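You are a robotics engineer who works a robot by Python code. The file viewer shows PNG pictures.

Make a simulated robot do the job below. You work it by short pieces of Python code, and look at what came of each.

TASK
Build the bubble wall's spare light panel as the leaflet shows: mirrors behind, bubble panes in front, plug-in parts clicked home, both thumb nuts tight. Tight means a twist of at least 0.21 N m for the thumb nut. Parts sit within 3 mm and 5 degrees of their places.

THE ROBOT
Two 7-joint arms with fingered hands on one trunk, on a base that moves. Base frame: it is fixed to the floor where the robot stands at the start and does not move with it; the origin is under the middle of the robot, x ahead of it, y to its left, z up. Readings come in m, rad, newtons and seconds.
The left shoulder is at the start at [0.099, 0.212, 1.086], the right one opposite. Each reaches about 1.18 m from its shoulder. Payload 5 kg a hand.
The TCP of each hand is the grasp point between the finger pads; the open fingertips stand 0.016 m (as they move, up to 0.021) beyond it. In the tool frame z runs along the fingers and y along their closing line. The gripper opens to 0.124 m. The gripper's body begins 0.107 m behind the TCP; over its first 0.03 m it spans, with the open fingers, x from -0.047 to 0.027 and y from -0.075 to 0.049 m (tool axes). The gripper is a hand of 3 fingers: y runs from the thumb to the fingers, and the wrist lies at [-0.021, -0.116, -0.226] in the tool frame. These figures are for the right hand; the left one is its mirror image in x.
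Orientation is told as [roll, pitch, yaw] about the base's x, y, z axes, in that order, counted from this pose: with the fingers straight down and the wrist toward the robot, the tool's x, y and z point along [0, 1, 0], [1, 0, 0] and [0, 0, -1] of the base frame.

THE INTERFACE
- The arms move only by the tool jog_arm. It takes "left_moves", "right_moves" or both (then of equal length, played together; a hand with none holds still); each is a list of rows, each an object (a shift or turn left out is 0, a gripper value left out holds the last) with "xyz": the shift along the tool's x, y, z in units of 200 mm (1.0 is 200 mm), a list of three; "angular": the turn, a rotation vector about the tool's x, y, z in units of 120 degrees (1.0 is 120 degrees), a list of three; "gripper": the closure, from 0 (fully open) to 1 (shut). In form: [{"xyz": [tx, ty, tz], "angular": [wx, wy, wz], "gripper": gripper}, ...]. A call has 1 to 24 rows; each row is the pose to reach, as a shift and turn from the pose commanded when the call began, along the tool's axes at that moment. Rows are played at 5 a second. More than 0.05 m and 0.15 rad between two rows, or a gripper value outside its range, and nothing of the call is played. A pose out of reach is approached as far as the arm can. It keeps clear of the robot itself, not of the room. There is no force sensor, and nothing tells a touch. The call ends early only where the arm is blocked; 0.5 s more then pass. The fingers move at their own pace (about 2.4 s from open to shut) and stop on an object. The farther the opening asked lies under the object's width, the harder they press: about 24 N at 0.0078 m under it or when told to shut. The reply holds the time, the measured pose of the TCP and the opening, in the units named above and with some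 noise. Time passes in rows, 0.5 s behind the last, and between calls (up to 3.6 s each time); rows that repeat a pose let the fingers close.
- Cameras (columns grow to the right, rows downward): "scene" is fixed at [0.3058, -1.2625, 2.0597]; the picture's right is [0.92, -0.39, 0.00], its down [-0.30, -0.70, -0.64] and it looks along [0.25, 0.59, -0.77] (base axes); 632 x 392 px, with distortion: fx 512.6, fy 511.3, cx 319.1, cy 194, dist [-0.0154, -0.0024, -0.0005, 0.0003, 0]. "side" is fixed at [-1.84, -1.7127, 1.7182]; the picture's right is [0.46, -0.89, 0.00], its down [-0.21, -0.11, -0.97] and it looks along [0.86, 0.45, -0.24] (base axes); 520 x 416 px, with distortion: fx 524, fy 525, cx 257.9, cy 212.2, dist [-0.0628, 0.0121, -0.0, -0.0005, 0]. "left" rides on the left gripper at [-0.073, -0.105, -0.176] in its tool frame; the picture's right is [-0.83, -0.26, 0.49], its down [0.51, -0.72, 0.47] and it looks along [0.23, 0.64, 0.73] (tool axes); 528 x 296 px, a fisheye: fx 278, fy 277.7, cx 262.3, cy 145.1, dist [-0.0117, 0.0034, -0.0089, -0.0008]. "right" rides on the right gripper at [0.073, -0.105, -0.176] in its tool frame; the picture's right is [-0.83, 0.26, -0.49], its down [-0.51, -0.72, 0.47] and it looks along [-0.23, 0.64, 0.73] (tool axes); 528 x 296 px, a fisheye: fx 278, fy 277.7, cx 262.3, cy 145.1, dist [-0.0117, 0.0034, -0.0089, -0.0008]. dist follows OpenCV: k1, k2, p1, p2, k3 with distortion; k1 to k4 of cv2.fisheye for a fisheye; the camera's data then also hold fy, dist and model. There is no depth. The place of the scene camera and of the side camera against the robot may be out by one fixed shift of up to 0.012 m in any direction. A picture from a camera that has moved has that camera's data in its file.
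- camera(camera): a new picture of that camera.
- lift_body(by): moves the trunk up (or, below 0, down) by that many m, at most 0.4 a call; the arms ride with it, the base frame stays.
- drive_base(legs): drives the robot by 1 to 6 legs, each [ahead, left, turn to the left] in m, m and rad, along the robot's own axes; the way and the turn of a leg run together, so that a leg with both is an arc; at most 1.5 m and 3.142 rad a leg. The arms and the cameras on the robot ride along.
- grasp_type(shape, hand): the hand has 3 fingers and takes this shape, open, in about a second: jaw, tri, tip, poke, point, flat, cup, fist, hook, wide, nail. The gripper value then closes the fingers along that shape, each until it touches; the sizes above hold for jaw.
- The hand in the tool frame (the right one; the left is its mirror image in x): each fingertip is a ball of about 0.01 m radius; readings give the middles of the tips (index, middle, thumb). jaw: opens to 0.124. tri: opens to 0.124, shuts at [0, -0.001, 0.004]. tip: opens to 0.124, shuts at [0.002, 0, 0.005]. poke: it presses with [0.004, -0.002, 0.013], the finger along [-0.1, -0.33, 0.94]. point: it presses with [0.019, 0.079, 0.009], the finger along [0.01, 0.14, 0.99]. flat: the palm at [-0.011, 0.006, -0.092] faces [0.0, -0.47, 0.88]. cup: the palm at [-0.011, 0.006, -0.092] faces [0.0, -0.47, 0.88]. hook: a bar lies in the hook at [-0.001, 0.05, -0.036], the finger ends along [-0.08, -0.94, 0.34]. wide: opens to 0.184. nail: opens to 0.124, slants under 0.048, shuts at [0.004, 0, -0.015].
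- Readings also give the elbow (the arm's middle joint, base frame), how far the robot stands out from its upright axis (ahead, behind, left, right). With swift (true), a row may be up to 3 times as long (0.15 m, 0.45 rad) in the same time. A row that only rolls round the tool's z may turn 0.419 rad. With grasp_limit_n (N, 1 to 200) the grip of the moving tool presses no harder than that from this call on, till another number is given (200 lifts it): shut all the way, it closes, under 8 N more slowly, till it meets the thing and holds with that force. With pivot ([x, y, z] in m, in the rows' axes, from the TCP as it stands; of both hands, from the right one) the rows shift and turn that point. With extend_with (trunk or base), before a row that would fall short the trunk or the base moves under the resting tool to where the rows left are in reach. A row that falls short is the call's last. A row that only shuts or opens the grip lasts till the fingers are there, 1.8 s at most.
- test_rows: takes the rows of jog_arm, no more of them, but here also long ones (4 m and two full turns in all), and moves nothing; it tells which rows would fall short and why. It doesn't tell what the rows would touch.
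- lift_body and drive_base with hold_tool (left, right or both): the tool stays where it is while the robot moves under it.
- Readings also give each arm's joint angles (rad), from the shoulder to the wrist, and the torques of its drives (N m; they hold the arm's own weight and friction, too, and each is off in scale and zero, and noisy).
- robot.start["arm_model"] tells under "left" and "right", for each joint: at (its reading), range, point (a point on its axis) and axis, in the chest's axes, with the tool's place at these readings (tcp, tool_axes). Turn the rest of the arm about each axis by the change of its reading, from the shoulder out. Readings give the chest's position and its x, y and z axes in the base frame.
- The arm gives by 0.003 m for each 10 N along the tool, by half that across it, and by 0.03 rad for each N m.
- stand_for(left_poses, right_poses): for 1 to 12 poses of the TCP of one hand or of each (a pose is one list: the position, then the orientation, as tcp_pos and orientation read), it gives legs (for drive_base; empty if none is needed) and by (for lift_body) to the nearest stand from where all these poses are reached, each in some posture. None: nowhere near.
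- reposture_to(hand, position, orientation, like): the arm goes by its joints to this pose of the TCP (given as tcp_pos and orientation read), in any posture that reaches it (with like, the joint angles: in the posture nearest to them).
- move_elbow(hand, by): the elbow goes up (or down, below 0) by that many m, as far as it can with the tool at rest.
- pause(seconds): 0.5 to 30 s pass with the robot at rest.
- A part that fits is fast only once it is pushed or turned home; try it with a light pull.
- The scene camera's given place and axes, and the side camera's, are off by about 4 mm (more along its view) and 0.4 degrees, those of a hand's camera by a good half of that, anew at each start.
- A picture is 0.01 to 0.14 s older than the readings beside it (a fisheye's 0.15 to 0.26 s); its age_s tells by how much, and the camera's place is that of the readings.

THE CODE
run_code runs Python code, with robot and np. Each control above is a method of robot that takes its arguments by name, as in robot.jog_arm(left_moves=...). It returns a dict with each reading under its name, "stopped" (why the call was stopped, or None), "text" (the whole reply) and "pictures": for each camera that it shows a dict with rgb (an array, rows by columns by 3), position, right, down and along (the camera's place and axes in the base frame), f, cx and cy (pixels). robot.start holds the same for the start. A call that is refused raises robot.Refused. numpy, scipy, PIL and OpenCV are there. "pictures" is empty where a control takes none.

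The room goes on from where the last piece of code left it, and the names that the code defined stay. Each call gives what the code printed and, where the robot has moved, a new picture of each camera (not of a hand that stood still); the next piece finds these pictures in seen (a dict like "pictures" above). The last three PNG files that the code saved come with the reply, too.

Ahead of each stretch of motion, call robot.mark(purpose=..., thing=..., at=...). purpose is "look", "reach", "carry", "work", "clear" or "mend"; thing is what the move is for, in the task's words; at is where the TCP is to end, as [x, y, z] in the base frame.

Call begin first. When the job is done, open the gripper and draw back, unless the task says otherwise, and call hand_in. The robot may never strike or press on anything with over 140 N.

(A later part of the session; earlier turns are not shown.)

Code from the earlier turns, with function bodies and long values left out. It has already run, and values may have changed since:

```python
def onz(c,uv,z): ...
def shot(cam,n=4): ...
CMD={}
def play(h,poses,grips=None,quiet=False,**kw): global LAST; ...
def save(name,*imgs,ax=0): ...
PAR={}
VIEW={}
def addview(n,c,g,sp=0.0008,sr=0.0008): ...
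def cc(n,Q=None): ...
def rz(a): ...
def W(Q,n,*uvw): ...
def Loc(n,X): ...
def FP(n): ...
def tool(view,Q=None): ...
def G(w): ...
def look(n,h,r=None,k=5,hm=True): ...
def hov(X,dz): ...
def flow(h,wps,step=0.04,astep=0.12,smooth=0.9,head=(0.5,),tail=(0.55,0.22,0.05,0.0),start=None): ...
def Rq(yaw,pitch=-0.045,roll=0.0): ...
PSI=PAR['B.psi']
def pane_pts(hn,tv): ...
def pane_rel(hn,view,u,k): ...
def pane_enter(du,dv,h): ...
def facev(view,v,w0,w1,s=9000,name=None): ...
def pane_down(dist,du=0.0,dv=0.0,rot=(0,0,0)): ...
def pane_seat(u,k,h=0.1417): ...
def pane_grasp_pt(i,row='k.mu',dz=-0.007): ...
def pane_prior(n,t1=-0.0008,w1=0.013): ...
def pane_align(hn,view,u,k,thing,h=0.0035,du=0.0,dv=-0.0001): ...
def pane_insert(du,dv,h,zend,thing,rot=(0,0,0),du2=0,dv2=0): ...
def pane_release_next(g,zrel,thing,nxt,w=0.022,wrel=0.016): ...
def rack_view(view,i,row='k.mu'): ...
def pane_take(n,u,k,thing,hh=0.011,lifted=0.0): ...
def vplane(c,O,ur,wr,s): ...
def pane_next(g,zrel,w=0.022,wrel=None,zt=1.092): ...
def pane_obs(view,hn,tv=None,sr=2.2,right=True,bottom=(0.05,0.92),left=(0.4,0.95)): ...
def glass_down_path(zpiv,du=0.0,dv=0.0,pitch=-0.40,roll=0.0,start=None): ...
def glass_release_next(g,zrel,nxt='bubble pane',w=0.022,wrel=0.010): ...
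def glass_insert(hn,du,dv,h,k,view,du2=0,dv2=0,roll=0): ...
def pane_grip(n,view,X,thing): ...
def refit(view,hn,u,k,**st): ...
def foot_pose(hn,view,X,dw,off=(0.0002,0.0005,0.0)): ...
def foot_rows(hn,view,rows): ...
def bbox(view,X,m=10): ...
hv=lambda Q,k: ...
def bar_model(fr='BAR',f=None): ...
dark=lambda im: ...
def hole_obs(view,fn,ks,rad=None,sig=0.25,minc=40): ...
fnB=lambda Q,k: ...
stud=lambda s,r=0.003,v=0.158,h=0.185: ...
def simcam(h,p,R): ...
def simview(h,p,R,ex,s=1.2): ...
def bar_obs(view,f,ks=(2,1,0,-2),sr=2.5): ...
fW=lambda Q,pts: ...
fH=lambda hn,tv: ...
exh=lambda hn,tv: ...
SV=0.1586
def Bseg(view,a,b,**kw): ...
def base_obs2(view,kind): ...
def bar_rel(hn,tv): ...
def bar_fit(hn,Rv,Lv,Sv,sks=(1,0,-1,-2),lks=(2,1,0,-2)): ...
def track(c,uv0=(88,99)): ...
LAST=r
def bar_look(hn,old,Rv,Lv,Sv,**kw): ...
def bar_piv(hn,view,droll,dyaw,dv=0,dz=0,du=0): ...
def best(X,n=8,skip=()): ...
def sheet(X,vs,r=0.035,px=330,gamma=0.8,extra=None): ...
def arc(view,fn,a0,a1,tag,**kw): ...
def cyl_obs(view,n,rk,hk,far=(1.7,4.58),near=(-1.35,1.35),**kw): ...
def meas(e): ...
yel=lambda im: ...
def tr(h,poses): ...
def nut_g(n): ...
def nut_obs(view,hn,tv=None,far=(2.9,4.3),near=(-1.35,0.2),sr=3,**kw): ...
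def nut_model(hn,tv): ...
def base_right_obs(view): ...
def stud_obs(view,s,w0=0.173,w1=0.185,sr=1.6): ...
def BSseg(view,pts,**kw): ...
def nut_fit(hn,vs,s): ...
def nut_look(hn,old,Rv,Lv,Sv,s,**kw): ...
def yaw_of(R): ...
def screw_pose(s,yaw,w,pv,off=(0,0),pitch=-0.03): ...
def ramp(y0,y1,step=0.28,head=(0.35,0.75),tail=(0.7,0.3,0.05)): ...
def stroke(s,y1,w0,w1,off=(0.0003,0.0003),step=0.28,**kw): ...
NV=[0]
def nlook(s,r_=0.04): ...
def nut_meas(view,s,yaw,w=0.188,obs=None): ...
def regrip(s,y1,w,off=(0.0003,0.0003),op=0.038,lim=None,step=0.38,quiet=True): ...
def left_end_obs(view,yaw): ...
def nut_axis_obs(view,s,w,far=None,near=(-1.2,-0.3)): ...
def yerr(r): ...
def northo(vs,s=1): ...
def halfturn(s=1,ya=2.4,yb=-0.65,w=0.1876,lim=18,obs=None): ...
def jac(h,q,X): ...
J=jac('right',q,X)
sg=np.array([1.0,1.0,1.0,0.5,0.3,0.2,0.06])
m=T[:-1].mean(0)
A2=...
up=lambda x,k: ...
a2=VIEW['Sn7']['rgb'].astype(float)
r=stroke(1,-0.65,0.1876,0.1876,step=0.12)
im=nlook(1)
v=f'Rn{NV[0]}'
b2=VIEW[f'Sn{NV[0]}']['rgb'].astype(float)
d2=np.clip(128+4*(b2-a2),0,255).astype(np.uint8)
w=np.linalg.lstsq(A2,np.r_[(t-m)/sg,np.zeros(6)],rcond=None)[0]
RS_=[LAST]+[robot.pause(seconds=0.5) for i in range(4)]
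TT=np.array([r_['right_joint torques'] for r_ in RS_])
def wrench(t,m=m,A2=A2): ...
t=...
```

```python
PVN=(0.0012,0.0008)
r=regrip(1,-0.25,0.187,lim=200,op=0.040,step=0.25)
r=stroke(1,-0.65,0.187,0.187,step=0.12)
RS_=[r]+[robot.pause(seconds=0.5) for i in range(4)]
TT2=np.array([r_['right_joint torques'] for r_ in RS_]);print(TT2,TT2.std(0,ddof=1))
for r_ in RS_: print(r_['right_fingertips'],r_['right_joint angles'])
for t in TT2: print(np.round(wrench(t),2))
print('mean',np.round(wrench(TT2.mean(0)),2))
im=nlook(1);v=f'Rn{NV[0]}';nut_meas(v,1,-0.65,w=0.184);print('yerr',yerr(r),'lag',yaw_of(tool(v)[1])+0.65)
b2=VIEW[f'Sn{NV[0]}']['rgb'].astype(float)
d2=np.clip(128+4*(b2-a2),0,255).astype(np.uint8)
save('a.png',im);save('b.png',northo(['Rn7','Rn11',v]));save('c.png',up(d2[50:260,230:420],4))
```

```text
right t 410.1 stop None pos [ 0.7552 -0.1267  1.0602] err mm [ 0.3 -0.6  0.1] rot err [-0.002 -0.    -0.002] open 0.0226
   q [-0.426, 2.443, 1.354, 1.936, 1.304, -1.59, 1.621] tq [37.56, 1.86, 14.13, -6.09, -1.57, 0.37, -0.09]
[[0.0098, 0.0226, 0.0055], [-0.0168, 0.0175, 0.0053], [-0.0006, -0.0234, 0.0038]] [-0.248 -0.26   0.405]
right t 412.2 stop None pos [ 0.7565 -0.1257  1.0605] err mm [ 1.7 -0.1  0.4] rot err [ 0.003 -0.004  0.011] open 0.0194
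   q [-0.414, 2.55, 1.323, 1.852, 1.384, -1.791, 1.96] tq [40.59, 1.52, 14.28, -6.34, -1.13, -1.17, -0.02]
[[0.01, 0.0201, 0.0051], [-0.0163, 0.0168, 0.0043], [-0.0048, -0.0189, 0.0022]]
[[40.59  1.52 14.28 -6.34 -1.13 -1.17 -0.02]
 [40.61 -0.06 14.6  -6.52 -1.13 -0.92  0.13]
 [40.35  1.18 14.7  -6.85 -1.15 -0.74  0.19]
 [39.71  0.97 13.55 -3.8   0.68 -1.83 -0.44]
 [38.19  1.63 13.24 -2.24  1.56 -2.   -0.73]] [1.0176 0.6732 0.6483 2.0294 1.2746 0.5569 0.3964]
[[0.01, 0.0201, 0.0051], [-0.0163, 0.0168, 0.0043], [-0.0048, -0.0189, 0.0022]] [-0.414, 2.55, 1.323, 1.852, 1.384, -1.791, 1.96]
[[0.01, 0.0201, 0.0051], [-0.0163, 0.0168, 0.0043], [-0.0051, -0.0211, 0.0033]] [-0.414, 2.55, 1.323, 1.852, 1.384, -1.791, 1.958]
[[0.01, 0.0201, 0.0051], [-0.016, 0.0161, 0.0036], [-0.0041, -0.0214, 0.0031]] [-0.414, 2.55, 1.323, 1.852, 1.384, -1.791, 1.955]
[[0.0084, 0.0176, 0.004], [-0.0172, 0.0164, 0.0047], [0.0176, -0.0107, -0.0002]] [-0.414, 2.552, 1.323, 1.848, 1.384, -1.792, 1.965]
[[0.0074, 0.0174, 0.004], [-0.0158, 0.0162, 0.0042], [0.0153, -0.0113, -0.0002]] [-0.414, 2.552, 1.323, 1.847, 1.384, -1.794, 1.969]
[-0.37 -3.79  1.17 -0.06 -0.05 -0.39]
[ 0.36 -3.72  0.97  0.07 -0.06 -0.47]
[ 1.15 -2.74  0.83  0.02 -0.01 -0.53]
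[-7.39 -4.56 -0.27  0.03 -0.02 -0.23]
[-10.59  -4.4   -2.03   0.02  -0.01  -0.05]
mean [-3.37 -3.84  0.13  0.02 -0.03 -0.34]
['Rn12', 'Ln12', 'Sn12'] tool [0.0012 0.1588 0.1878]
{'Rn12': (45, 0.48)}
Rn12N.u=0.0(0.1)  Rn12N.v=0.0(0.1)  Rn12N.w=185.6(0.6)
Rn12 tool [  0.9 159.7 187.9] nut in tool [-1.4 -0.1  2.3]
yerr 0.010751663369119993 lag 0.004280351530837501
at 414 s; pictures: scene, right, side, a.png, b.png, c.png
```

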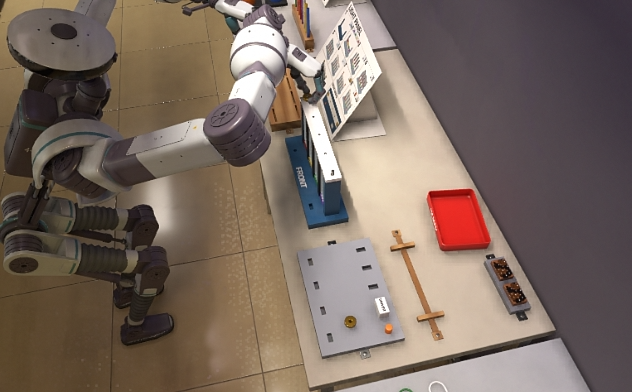

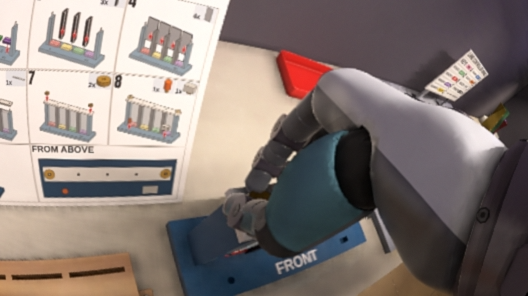

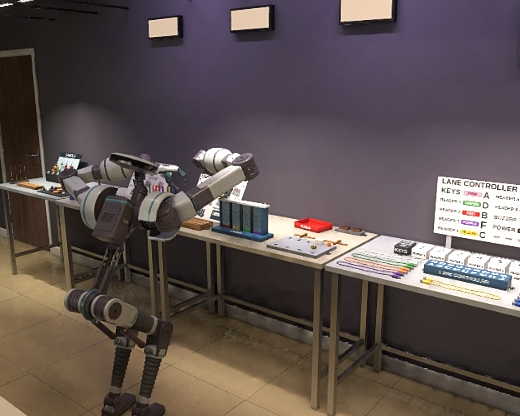

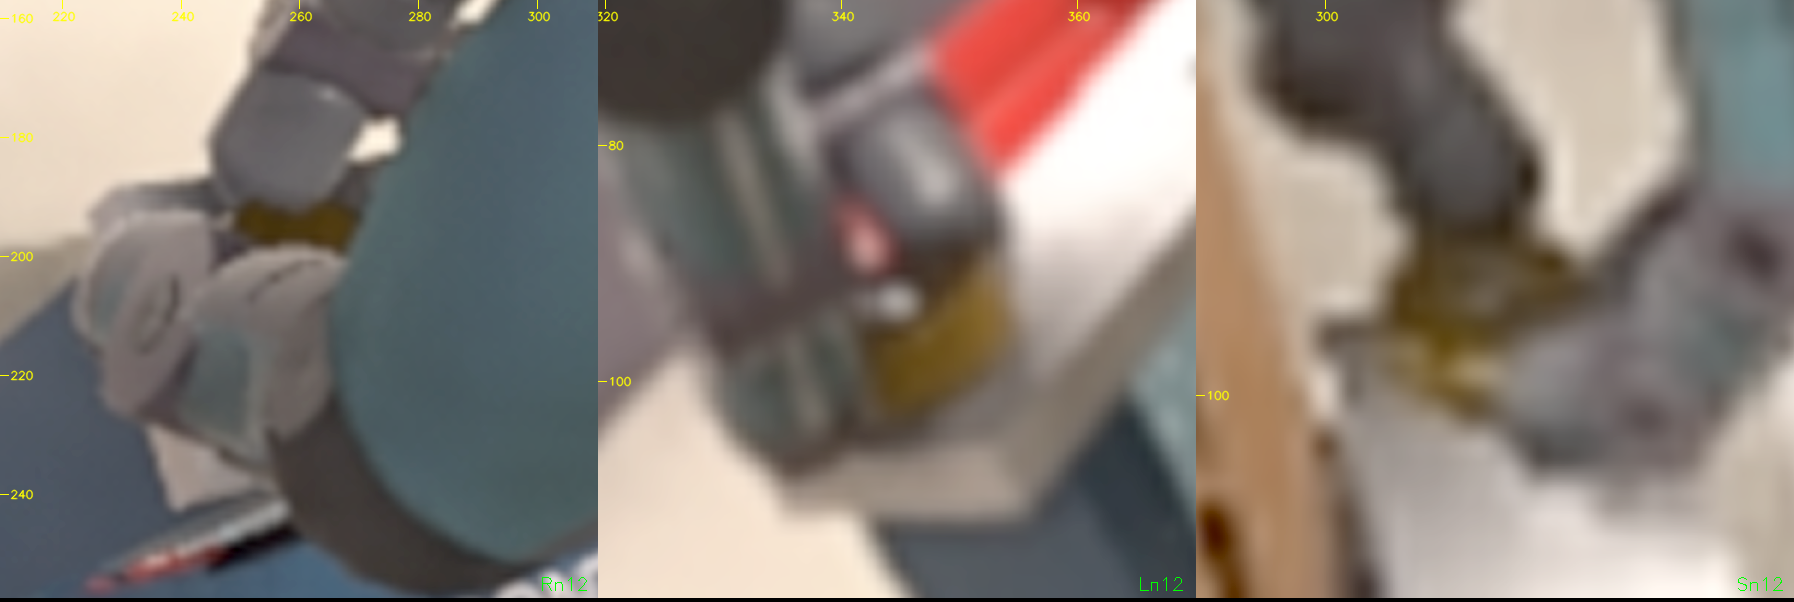

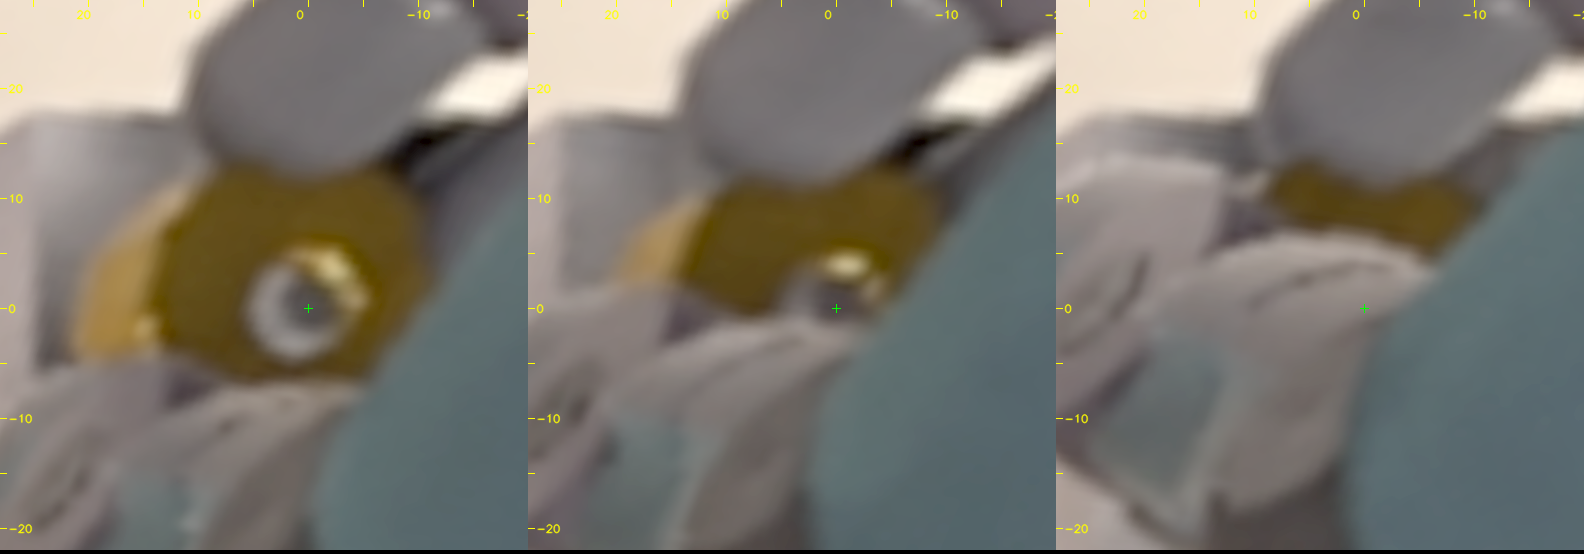

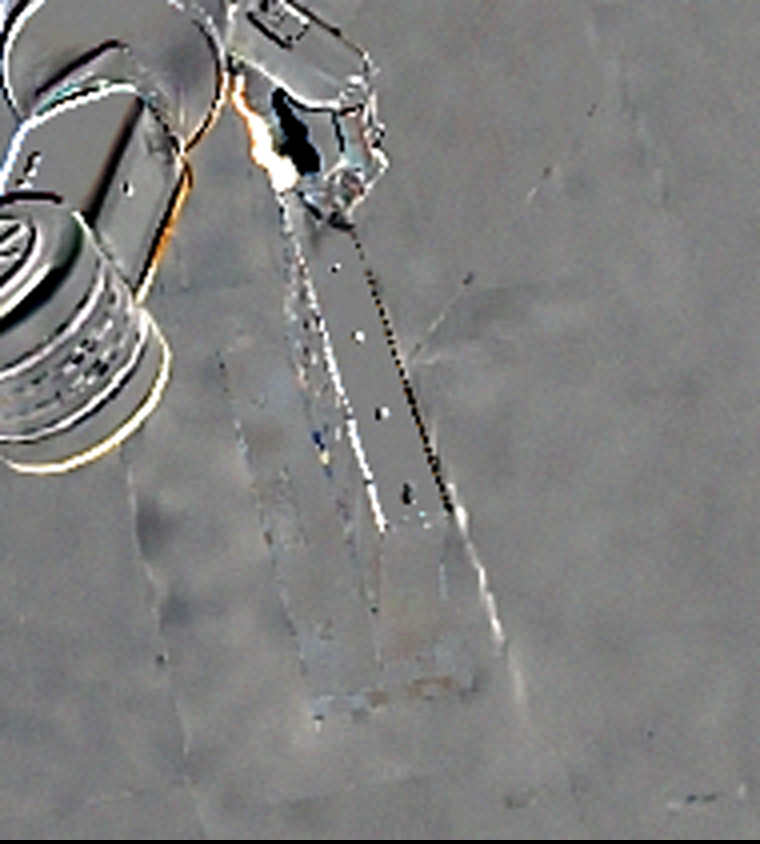

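```python
p0,Rc=CMD['right'];RN=Rq(0,-0.03)
g=nut_g('N2');g[2]=0.8843
wp=[(hov(p0,0.035),Rc,0.6),(W(PAR,'B',-0.075,0.02,0.235),Rq(-0.4,-0.03)),(W(PAR,'B',-0.075,-0.26,0.22),Rq(-0.1,-0.03)),(hov(g,0.08),RN),(hov(g,0.032),RN,0.7)]
ps=flow('right',wp,step=0.048);print(len(ps),tr('right',ps))
print(np.round([Loc('B',p) for p,R in ps],3))
KN=np.array([0.6787,-0.8268,0.888]);DR=np.array([0.6915,-0.768,0.892])
def boxl(c,d,psi=PSI):
    R=rz(psi);P_=[c+R@(np.array([a,b,z])*d) for z in(0,-1) for a,b in((-.5,-.5),(.5,-.5),(.5,.5),(-.5,.5))]
    return [(P_[i],P_[j]) for i,j in((0,1),(1,2),(2,3),(3,0),(4,5),(5,6),(6,7),(7,4),(0,4),(1,5),(2,6),(3,7))]
ex=boxl(FP('N2'),[0.03,0.03,0.014])+boxl(KN,[0.02,0.02,0.02])+boxl(DR,[0.026,0.045,0.025])
save('a.png',np.concatenate([simview('right',*ps[i],ex) for i in(-9,-7,-1)],1))
print(Loc('B',KN),Loc('B',DR),Loc('B',FP('N2')))
```

```text
22 every row is in reach
[[-0.002  0.158  0.201]
 [-0.01   0.142  0.219]
 [-0.028  0.108  0.227]
 [-0.05   0.068  0.23 ]
 [-0.067  0.027  0.233]
 [-0.075 -0.017  0.233]
 [-0.075 -0.063  0.231]
 [-0.075 -0.109  0.228]
 [-0.075 -0.155  0.226]
 [-0.075 -0.201  0.223]
 [-0.074 -0.246  0.218]
 [-0.071 -0.288  0.204]
 [-0.065 -0.328  0.184]
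 [-0.058 -0.368  0.162]
 [-0.052 -0.409  0.141]
 [-0.046 -0.449  0.119]
 [-0.041 -0.484  0.097]
 [-0.038 -0.501  0.069]
 [-0.038 -0.502  0.052]
 [-0.038 -0.502  0.045]
 [-0.038 -0.502  0.043]
 [-0.038 -0.502  0.043]]
[ 0.0481 -0.5458  0.0149] [ 0.0502 -0.4856  0.0189] [-0.0369 -0.5053  0.0075]
at 414 s; pictures: scene, side, a.png
```

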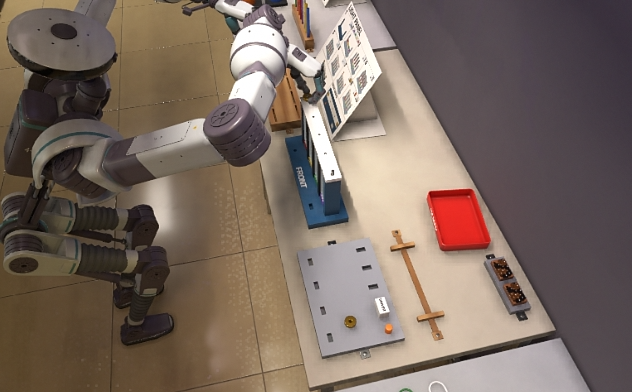

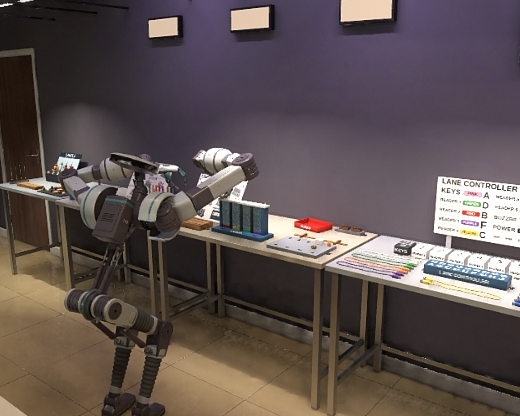

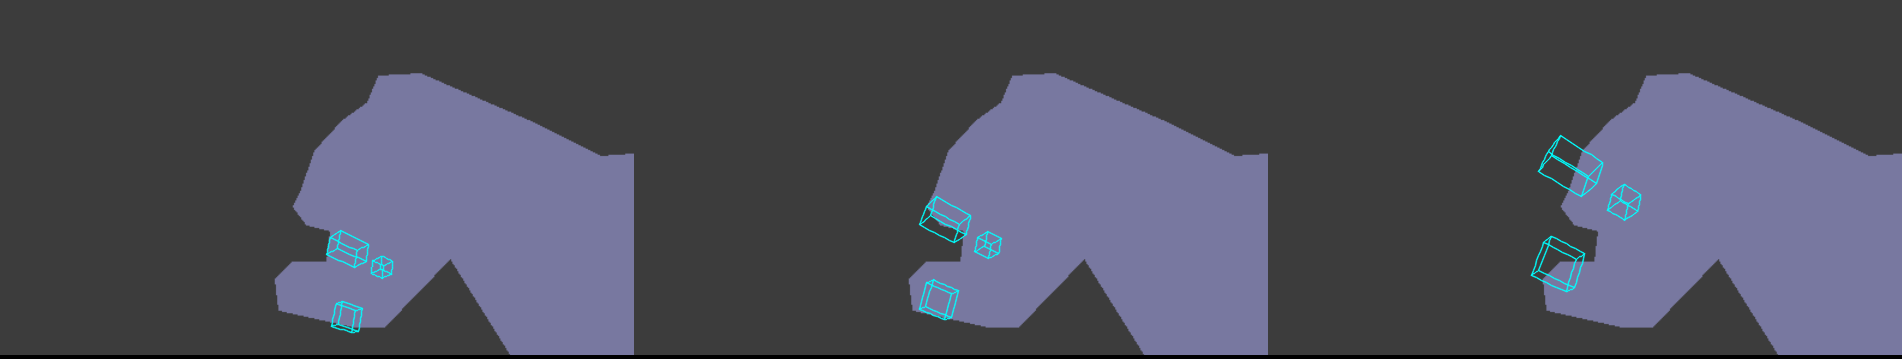

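```python
robot.mark(purpose='clear',thing='thumb nut',at=[float(x) for x in hov(p0,0.035)])
r=play('right',[(p0,Rc)],[G(0.042)]);print(r['right_fingertips'])
robot.mark(purpose='reach',thing='second thumb nut',at=[float(x) for x in ps[-1][0]])
r=play('right',ps,[G(0.042)]*len(ps))
look('R72','right',hm=False);look('L70','left',hm=False);addview('S76',shot('scene',6),'scene')
t=np.linspace(0,2*np.pi,17)
def ring(c,r_): P_=c+r_*np.c_[np.cos(t),np.sin(t),0*t];return list(zip(P_,P_[1:]))
ex=ring(FP('N2'),0.0143)+ring(FP('N2'),0.0042)
save('a.png',sheet(FP('N2'),['R72','S76'],0.045,700,0.8),sheet(FP('N2'),['R72','S76'],0.045,700,0.8,extra=ex))
save('b.png',sheet(W(PAR,'B',0,SV,0.18),['L70','S76'],0.04,700,0.8))
```

```text
right t 415.8 stop None pos [ 0.7547 -0.1261  1.0611] err mm [-0.1 -0.5  1. ] rot err [ 0.002 -0.002 -0.001] open 0.0441
   q [-0.414, 2.552, 1.323, 1.854, 1.388, -1.798, 1.97] tq [38.69, 2.5, 13.88, -7.62, -1.73, -0.05, -0.36]
[[0.0082, 0.031, 0.0057], [-0.016, 0.0326, 0.0044], [0.0009, -0.0334, 0.0041]]
right t 420.3 stop None pos [ 0.6026 -0.7694  0.9154] err mm [ 0.7 -1.1 -0.9] rot err [-0.003 -0.004 -0.002] open 0.0441
   q [-0.325, 1.367, 1.173, 1.656, 1.414, -1.117, 0.08] tq [12.34, 16.51, 16.01, 4.68, 0.13, 1.29, -0.16]
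at 421 s; pictures: scene, right, side, a.png, b.png
```

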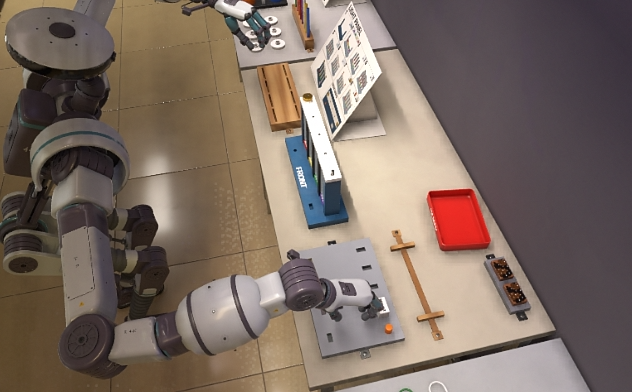

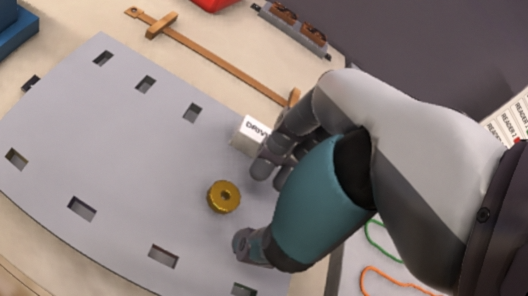

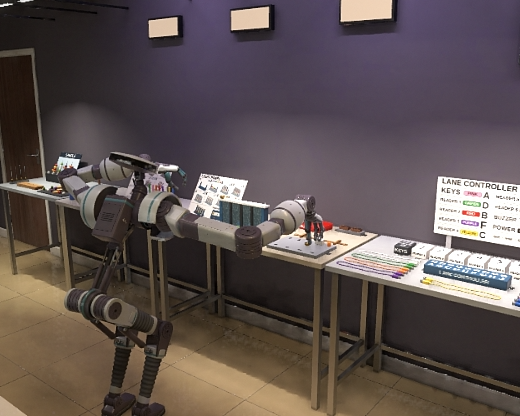

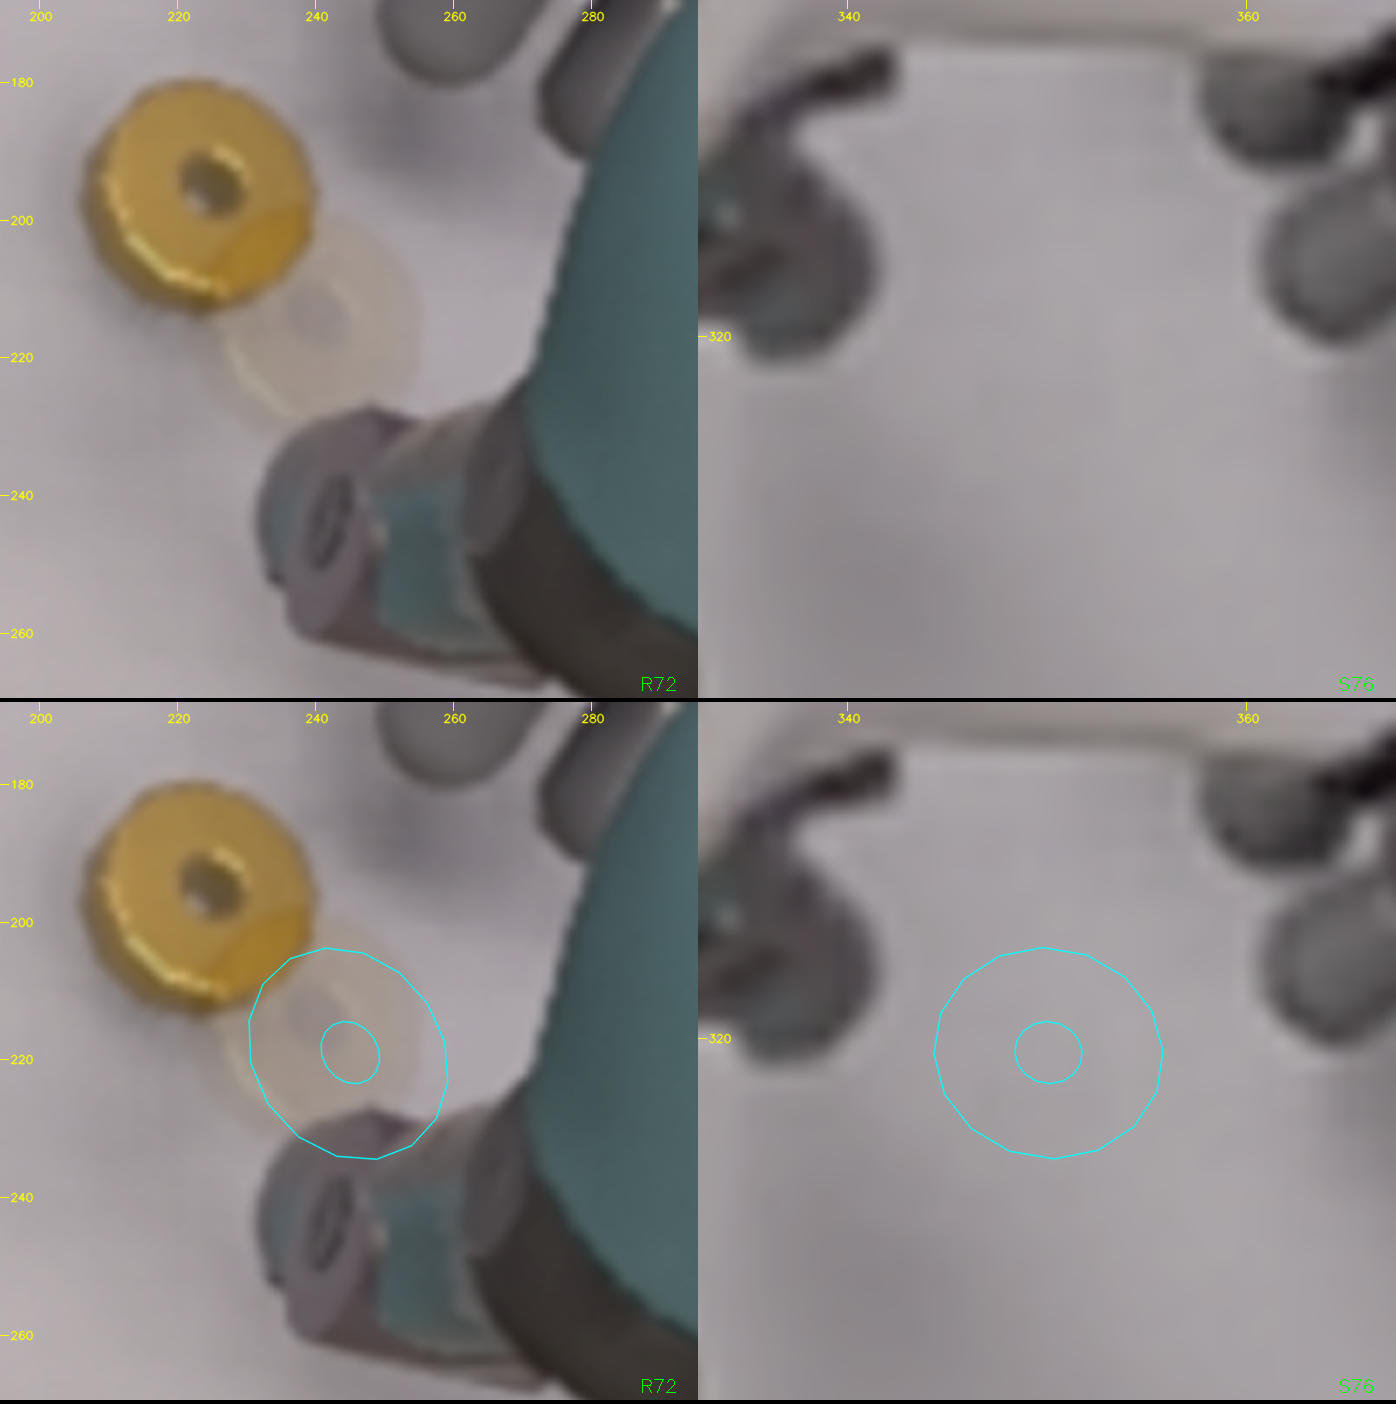

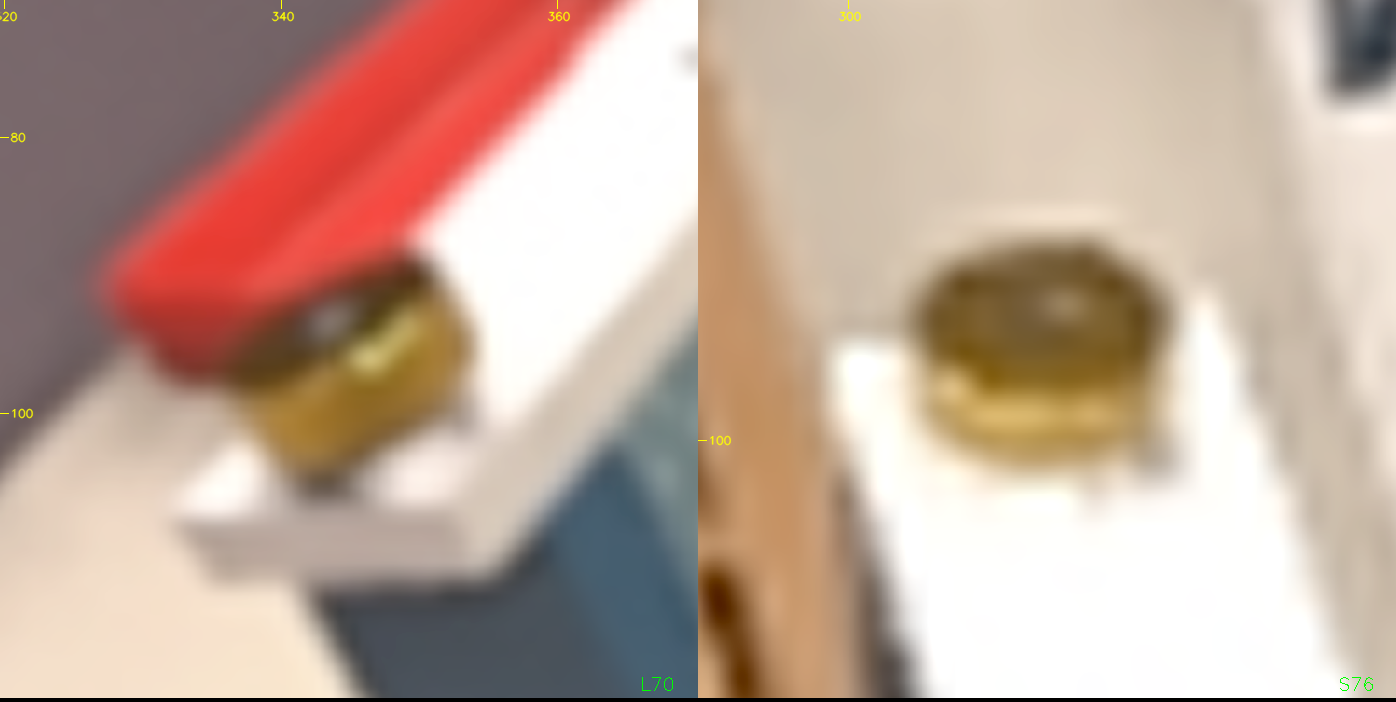

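```python
look('R73','right',hm=False);addview('S77',shot('scene',6),'scene');look('L71','left',hm=False)
N2old=FP('N2').copy()
C=cc('R73');X=onz(C,np.array([[224.5,195.0]]),0.8807);X=np.reshape(X,3);print(X,Loc('B',X)-Loc('B',N2old))
ex=ring(X,0.0143)+ring(X,0.0042)
save('a.png',sheet(X,['R73','S77','L71'],0.05,600,0.8),sheet(X,['R73','S77','L71'],0.05,600,0.8,extra=ex))
a2_=VIEW['Sn12']['rgb'].astype(float);b2=VIEW['S77']['rgb'].astype(float)
save('b.png',up(np.clip(128+2*(b2-a2_),0,255).astype(np.uint8),2))
save('c.png',up(VIEW['R73']['rgb'],3))
```

```text
[ 0.6183 -0.7493  0.8807] [0.0117 0.0251 0.    ]
at 421 s; pictures: a.png, b.png, c.png
```

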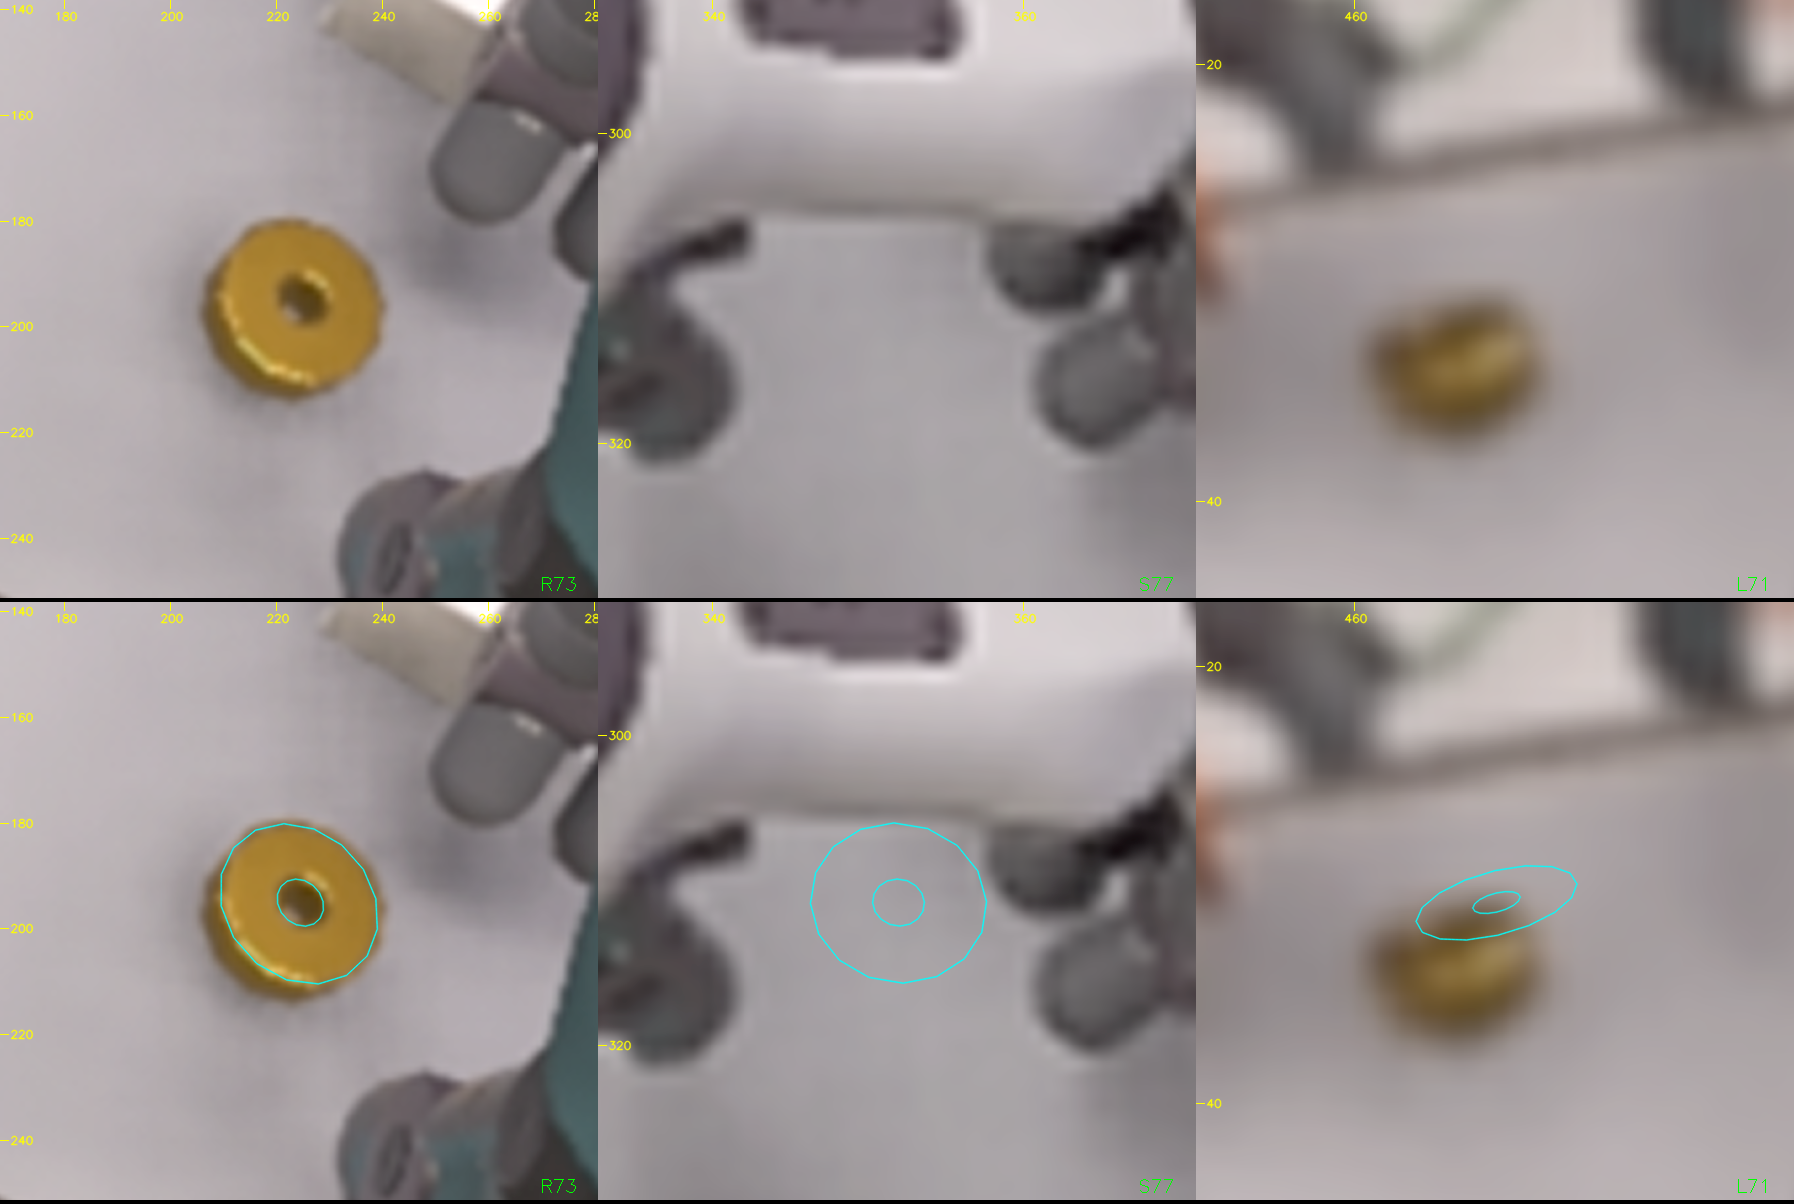

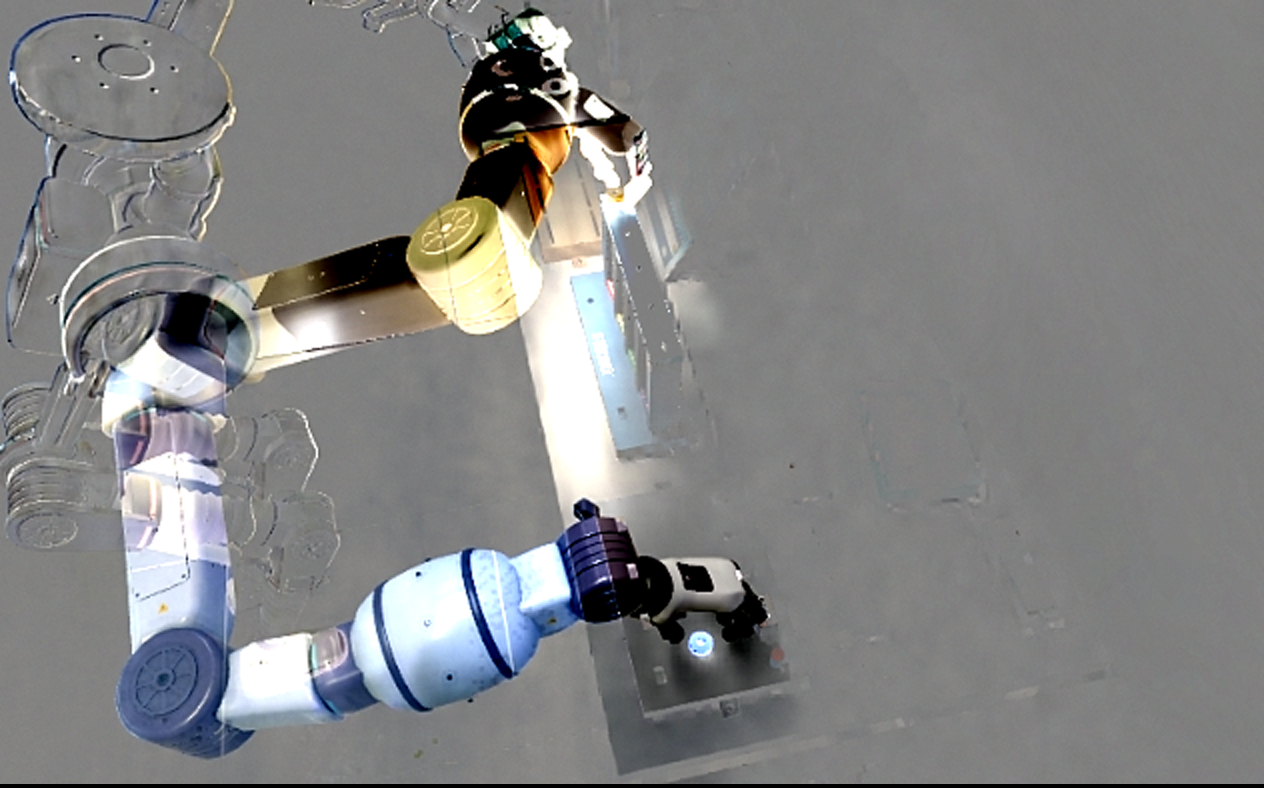

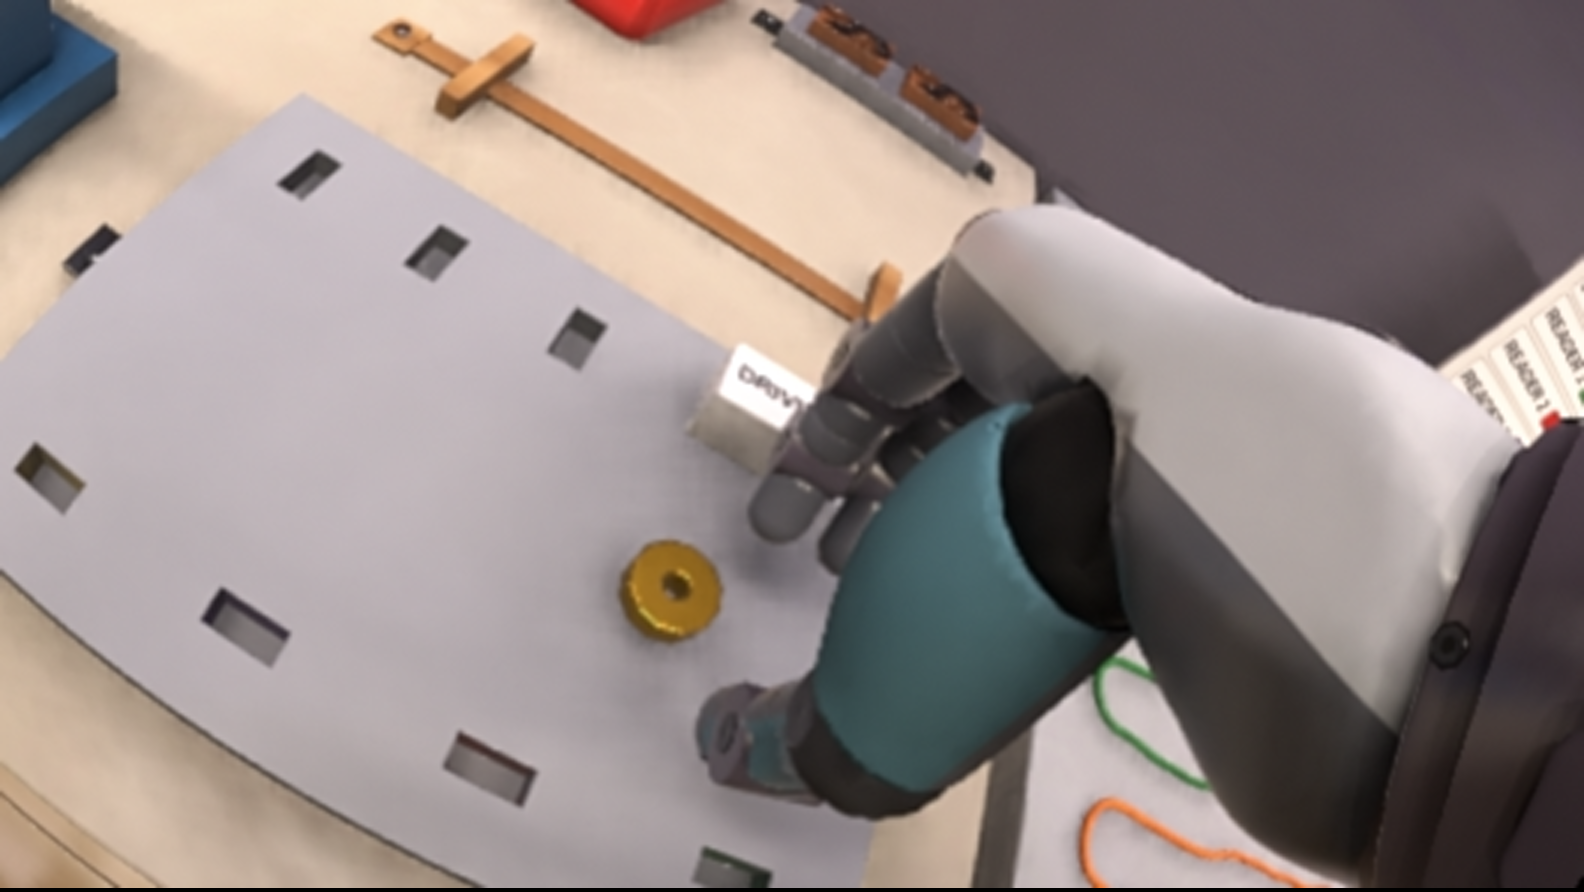

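```python
LAST=robot.pause(seconds=1.0)
look('R74','right',hm=False);addview('S78',shot('scene',6),'scene');look('L72','left',hm=False)
def yblob(view,box):
    im=VIEW[view]['rgb'].astype(float)[box[1]:box[3],box[0]:box[2]];y=(im[...,0]+im[...,1])/2-im[...,2];m=(y>45)&(im[...,0]<1.7*im[...,1])
    from scipy.ndimage import label
    lb,n=label(m)
    return [(np.round(np.argwhere(lb==k+1).mean(0)[::-1]+0.5+box[:2],1),int((lb==k+1).sum())) for k in range(n) if (lb==k+1).sum()>8]
print(yblob('R74',(120,100,300,290)),yblob('R73',(120,100,300,290)))
save('c.png',up(VIEW['R74']['rgb'],3));save('a.png',sheet(X,['R74','S78','L72'],0.08,600,0.8,extra=ex))
```

```text
[(array([286.8, 102.7]), 110), (array([182.7, 145. ]), 697)] [(array([287.1, 102.7]), 111), (array([224., 197.]), 774)]
at 422 s; pictures: scene, side, c.png, a.png
```

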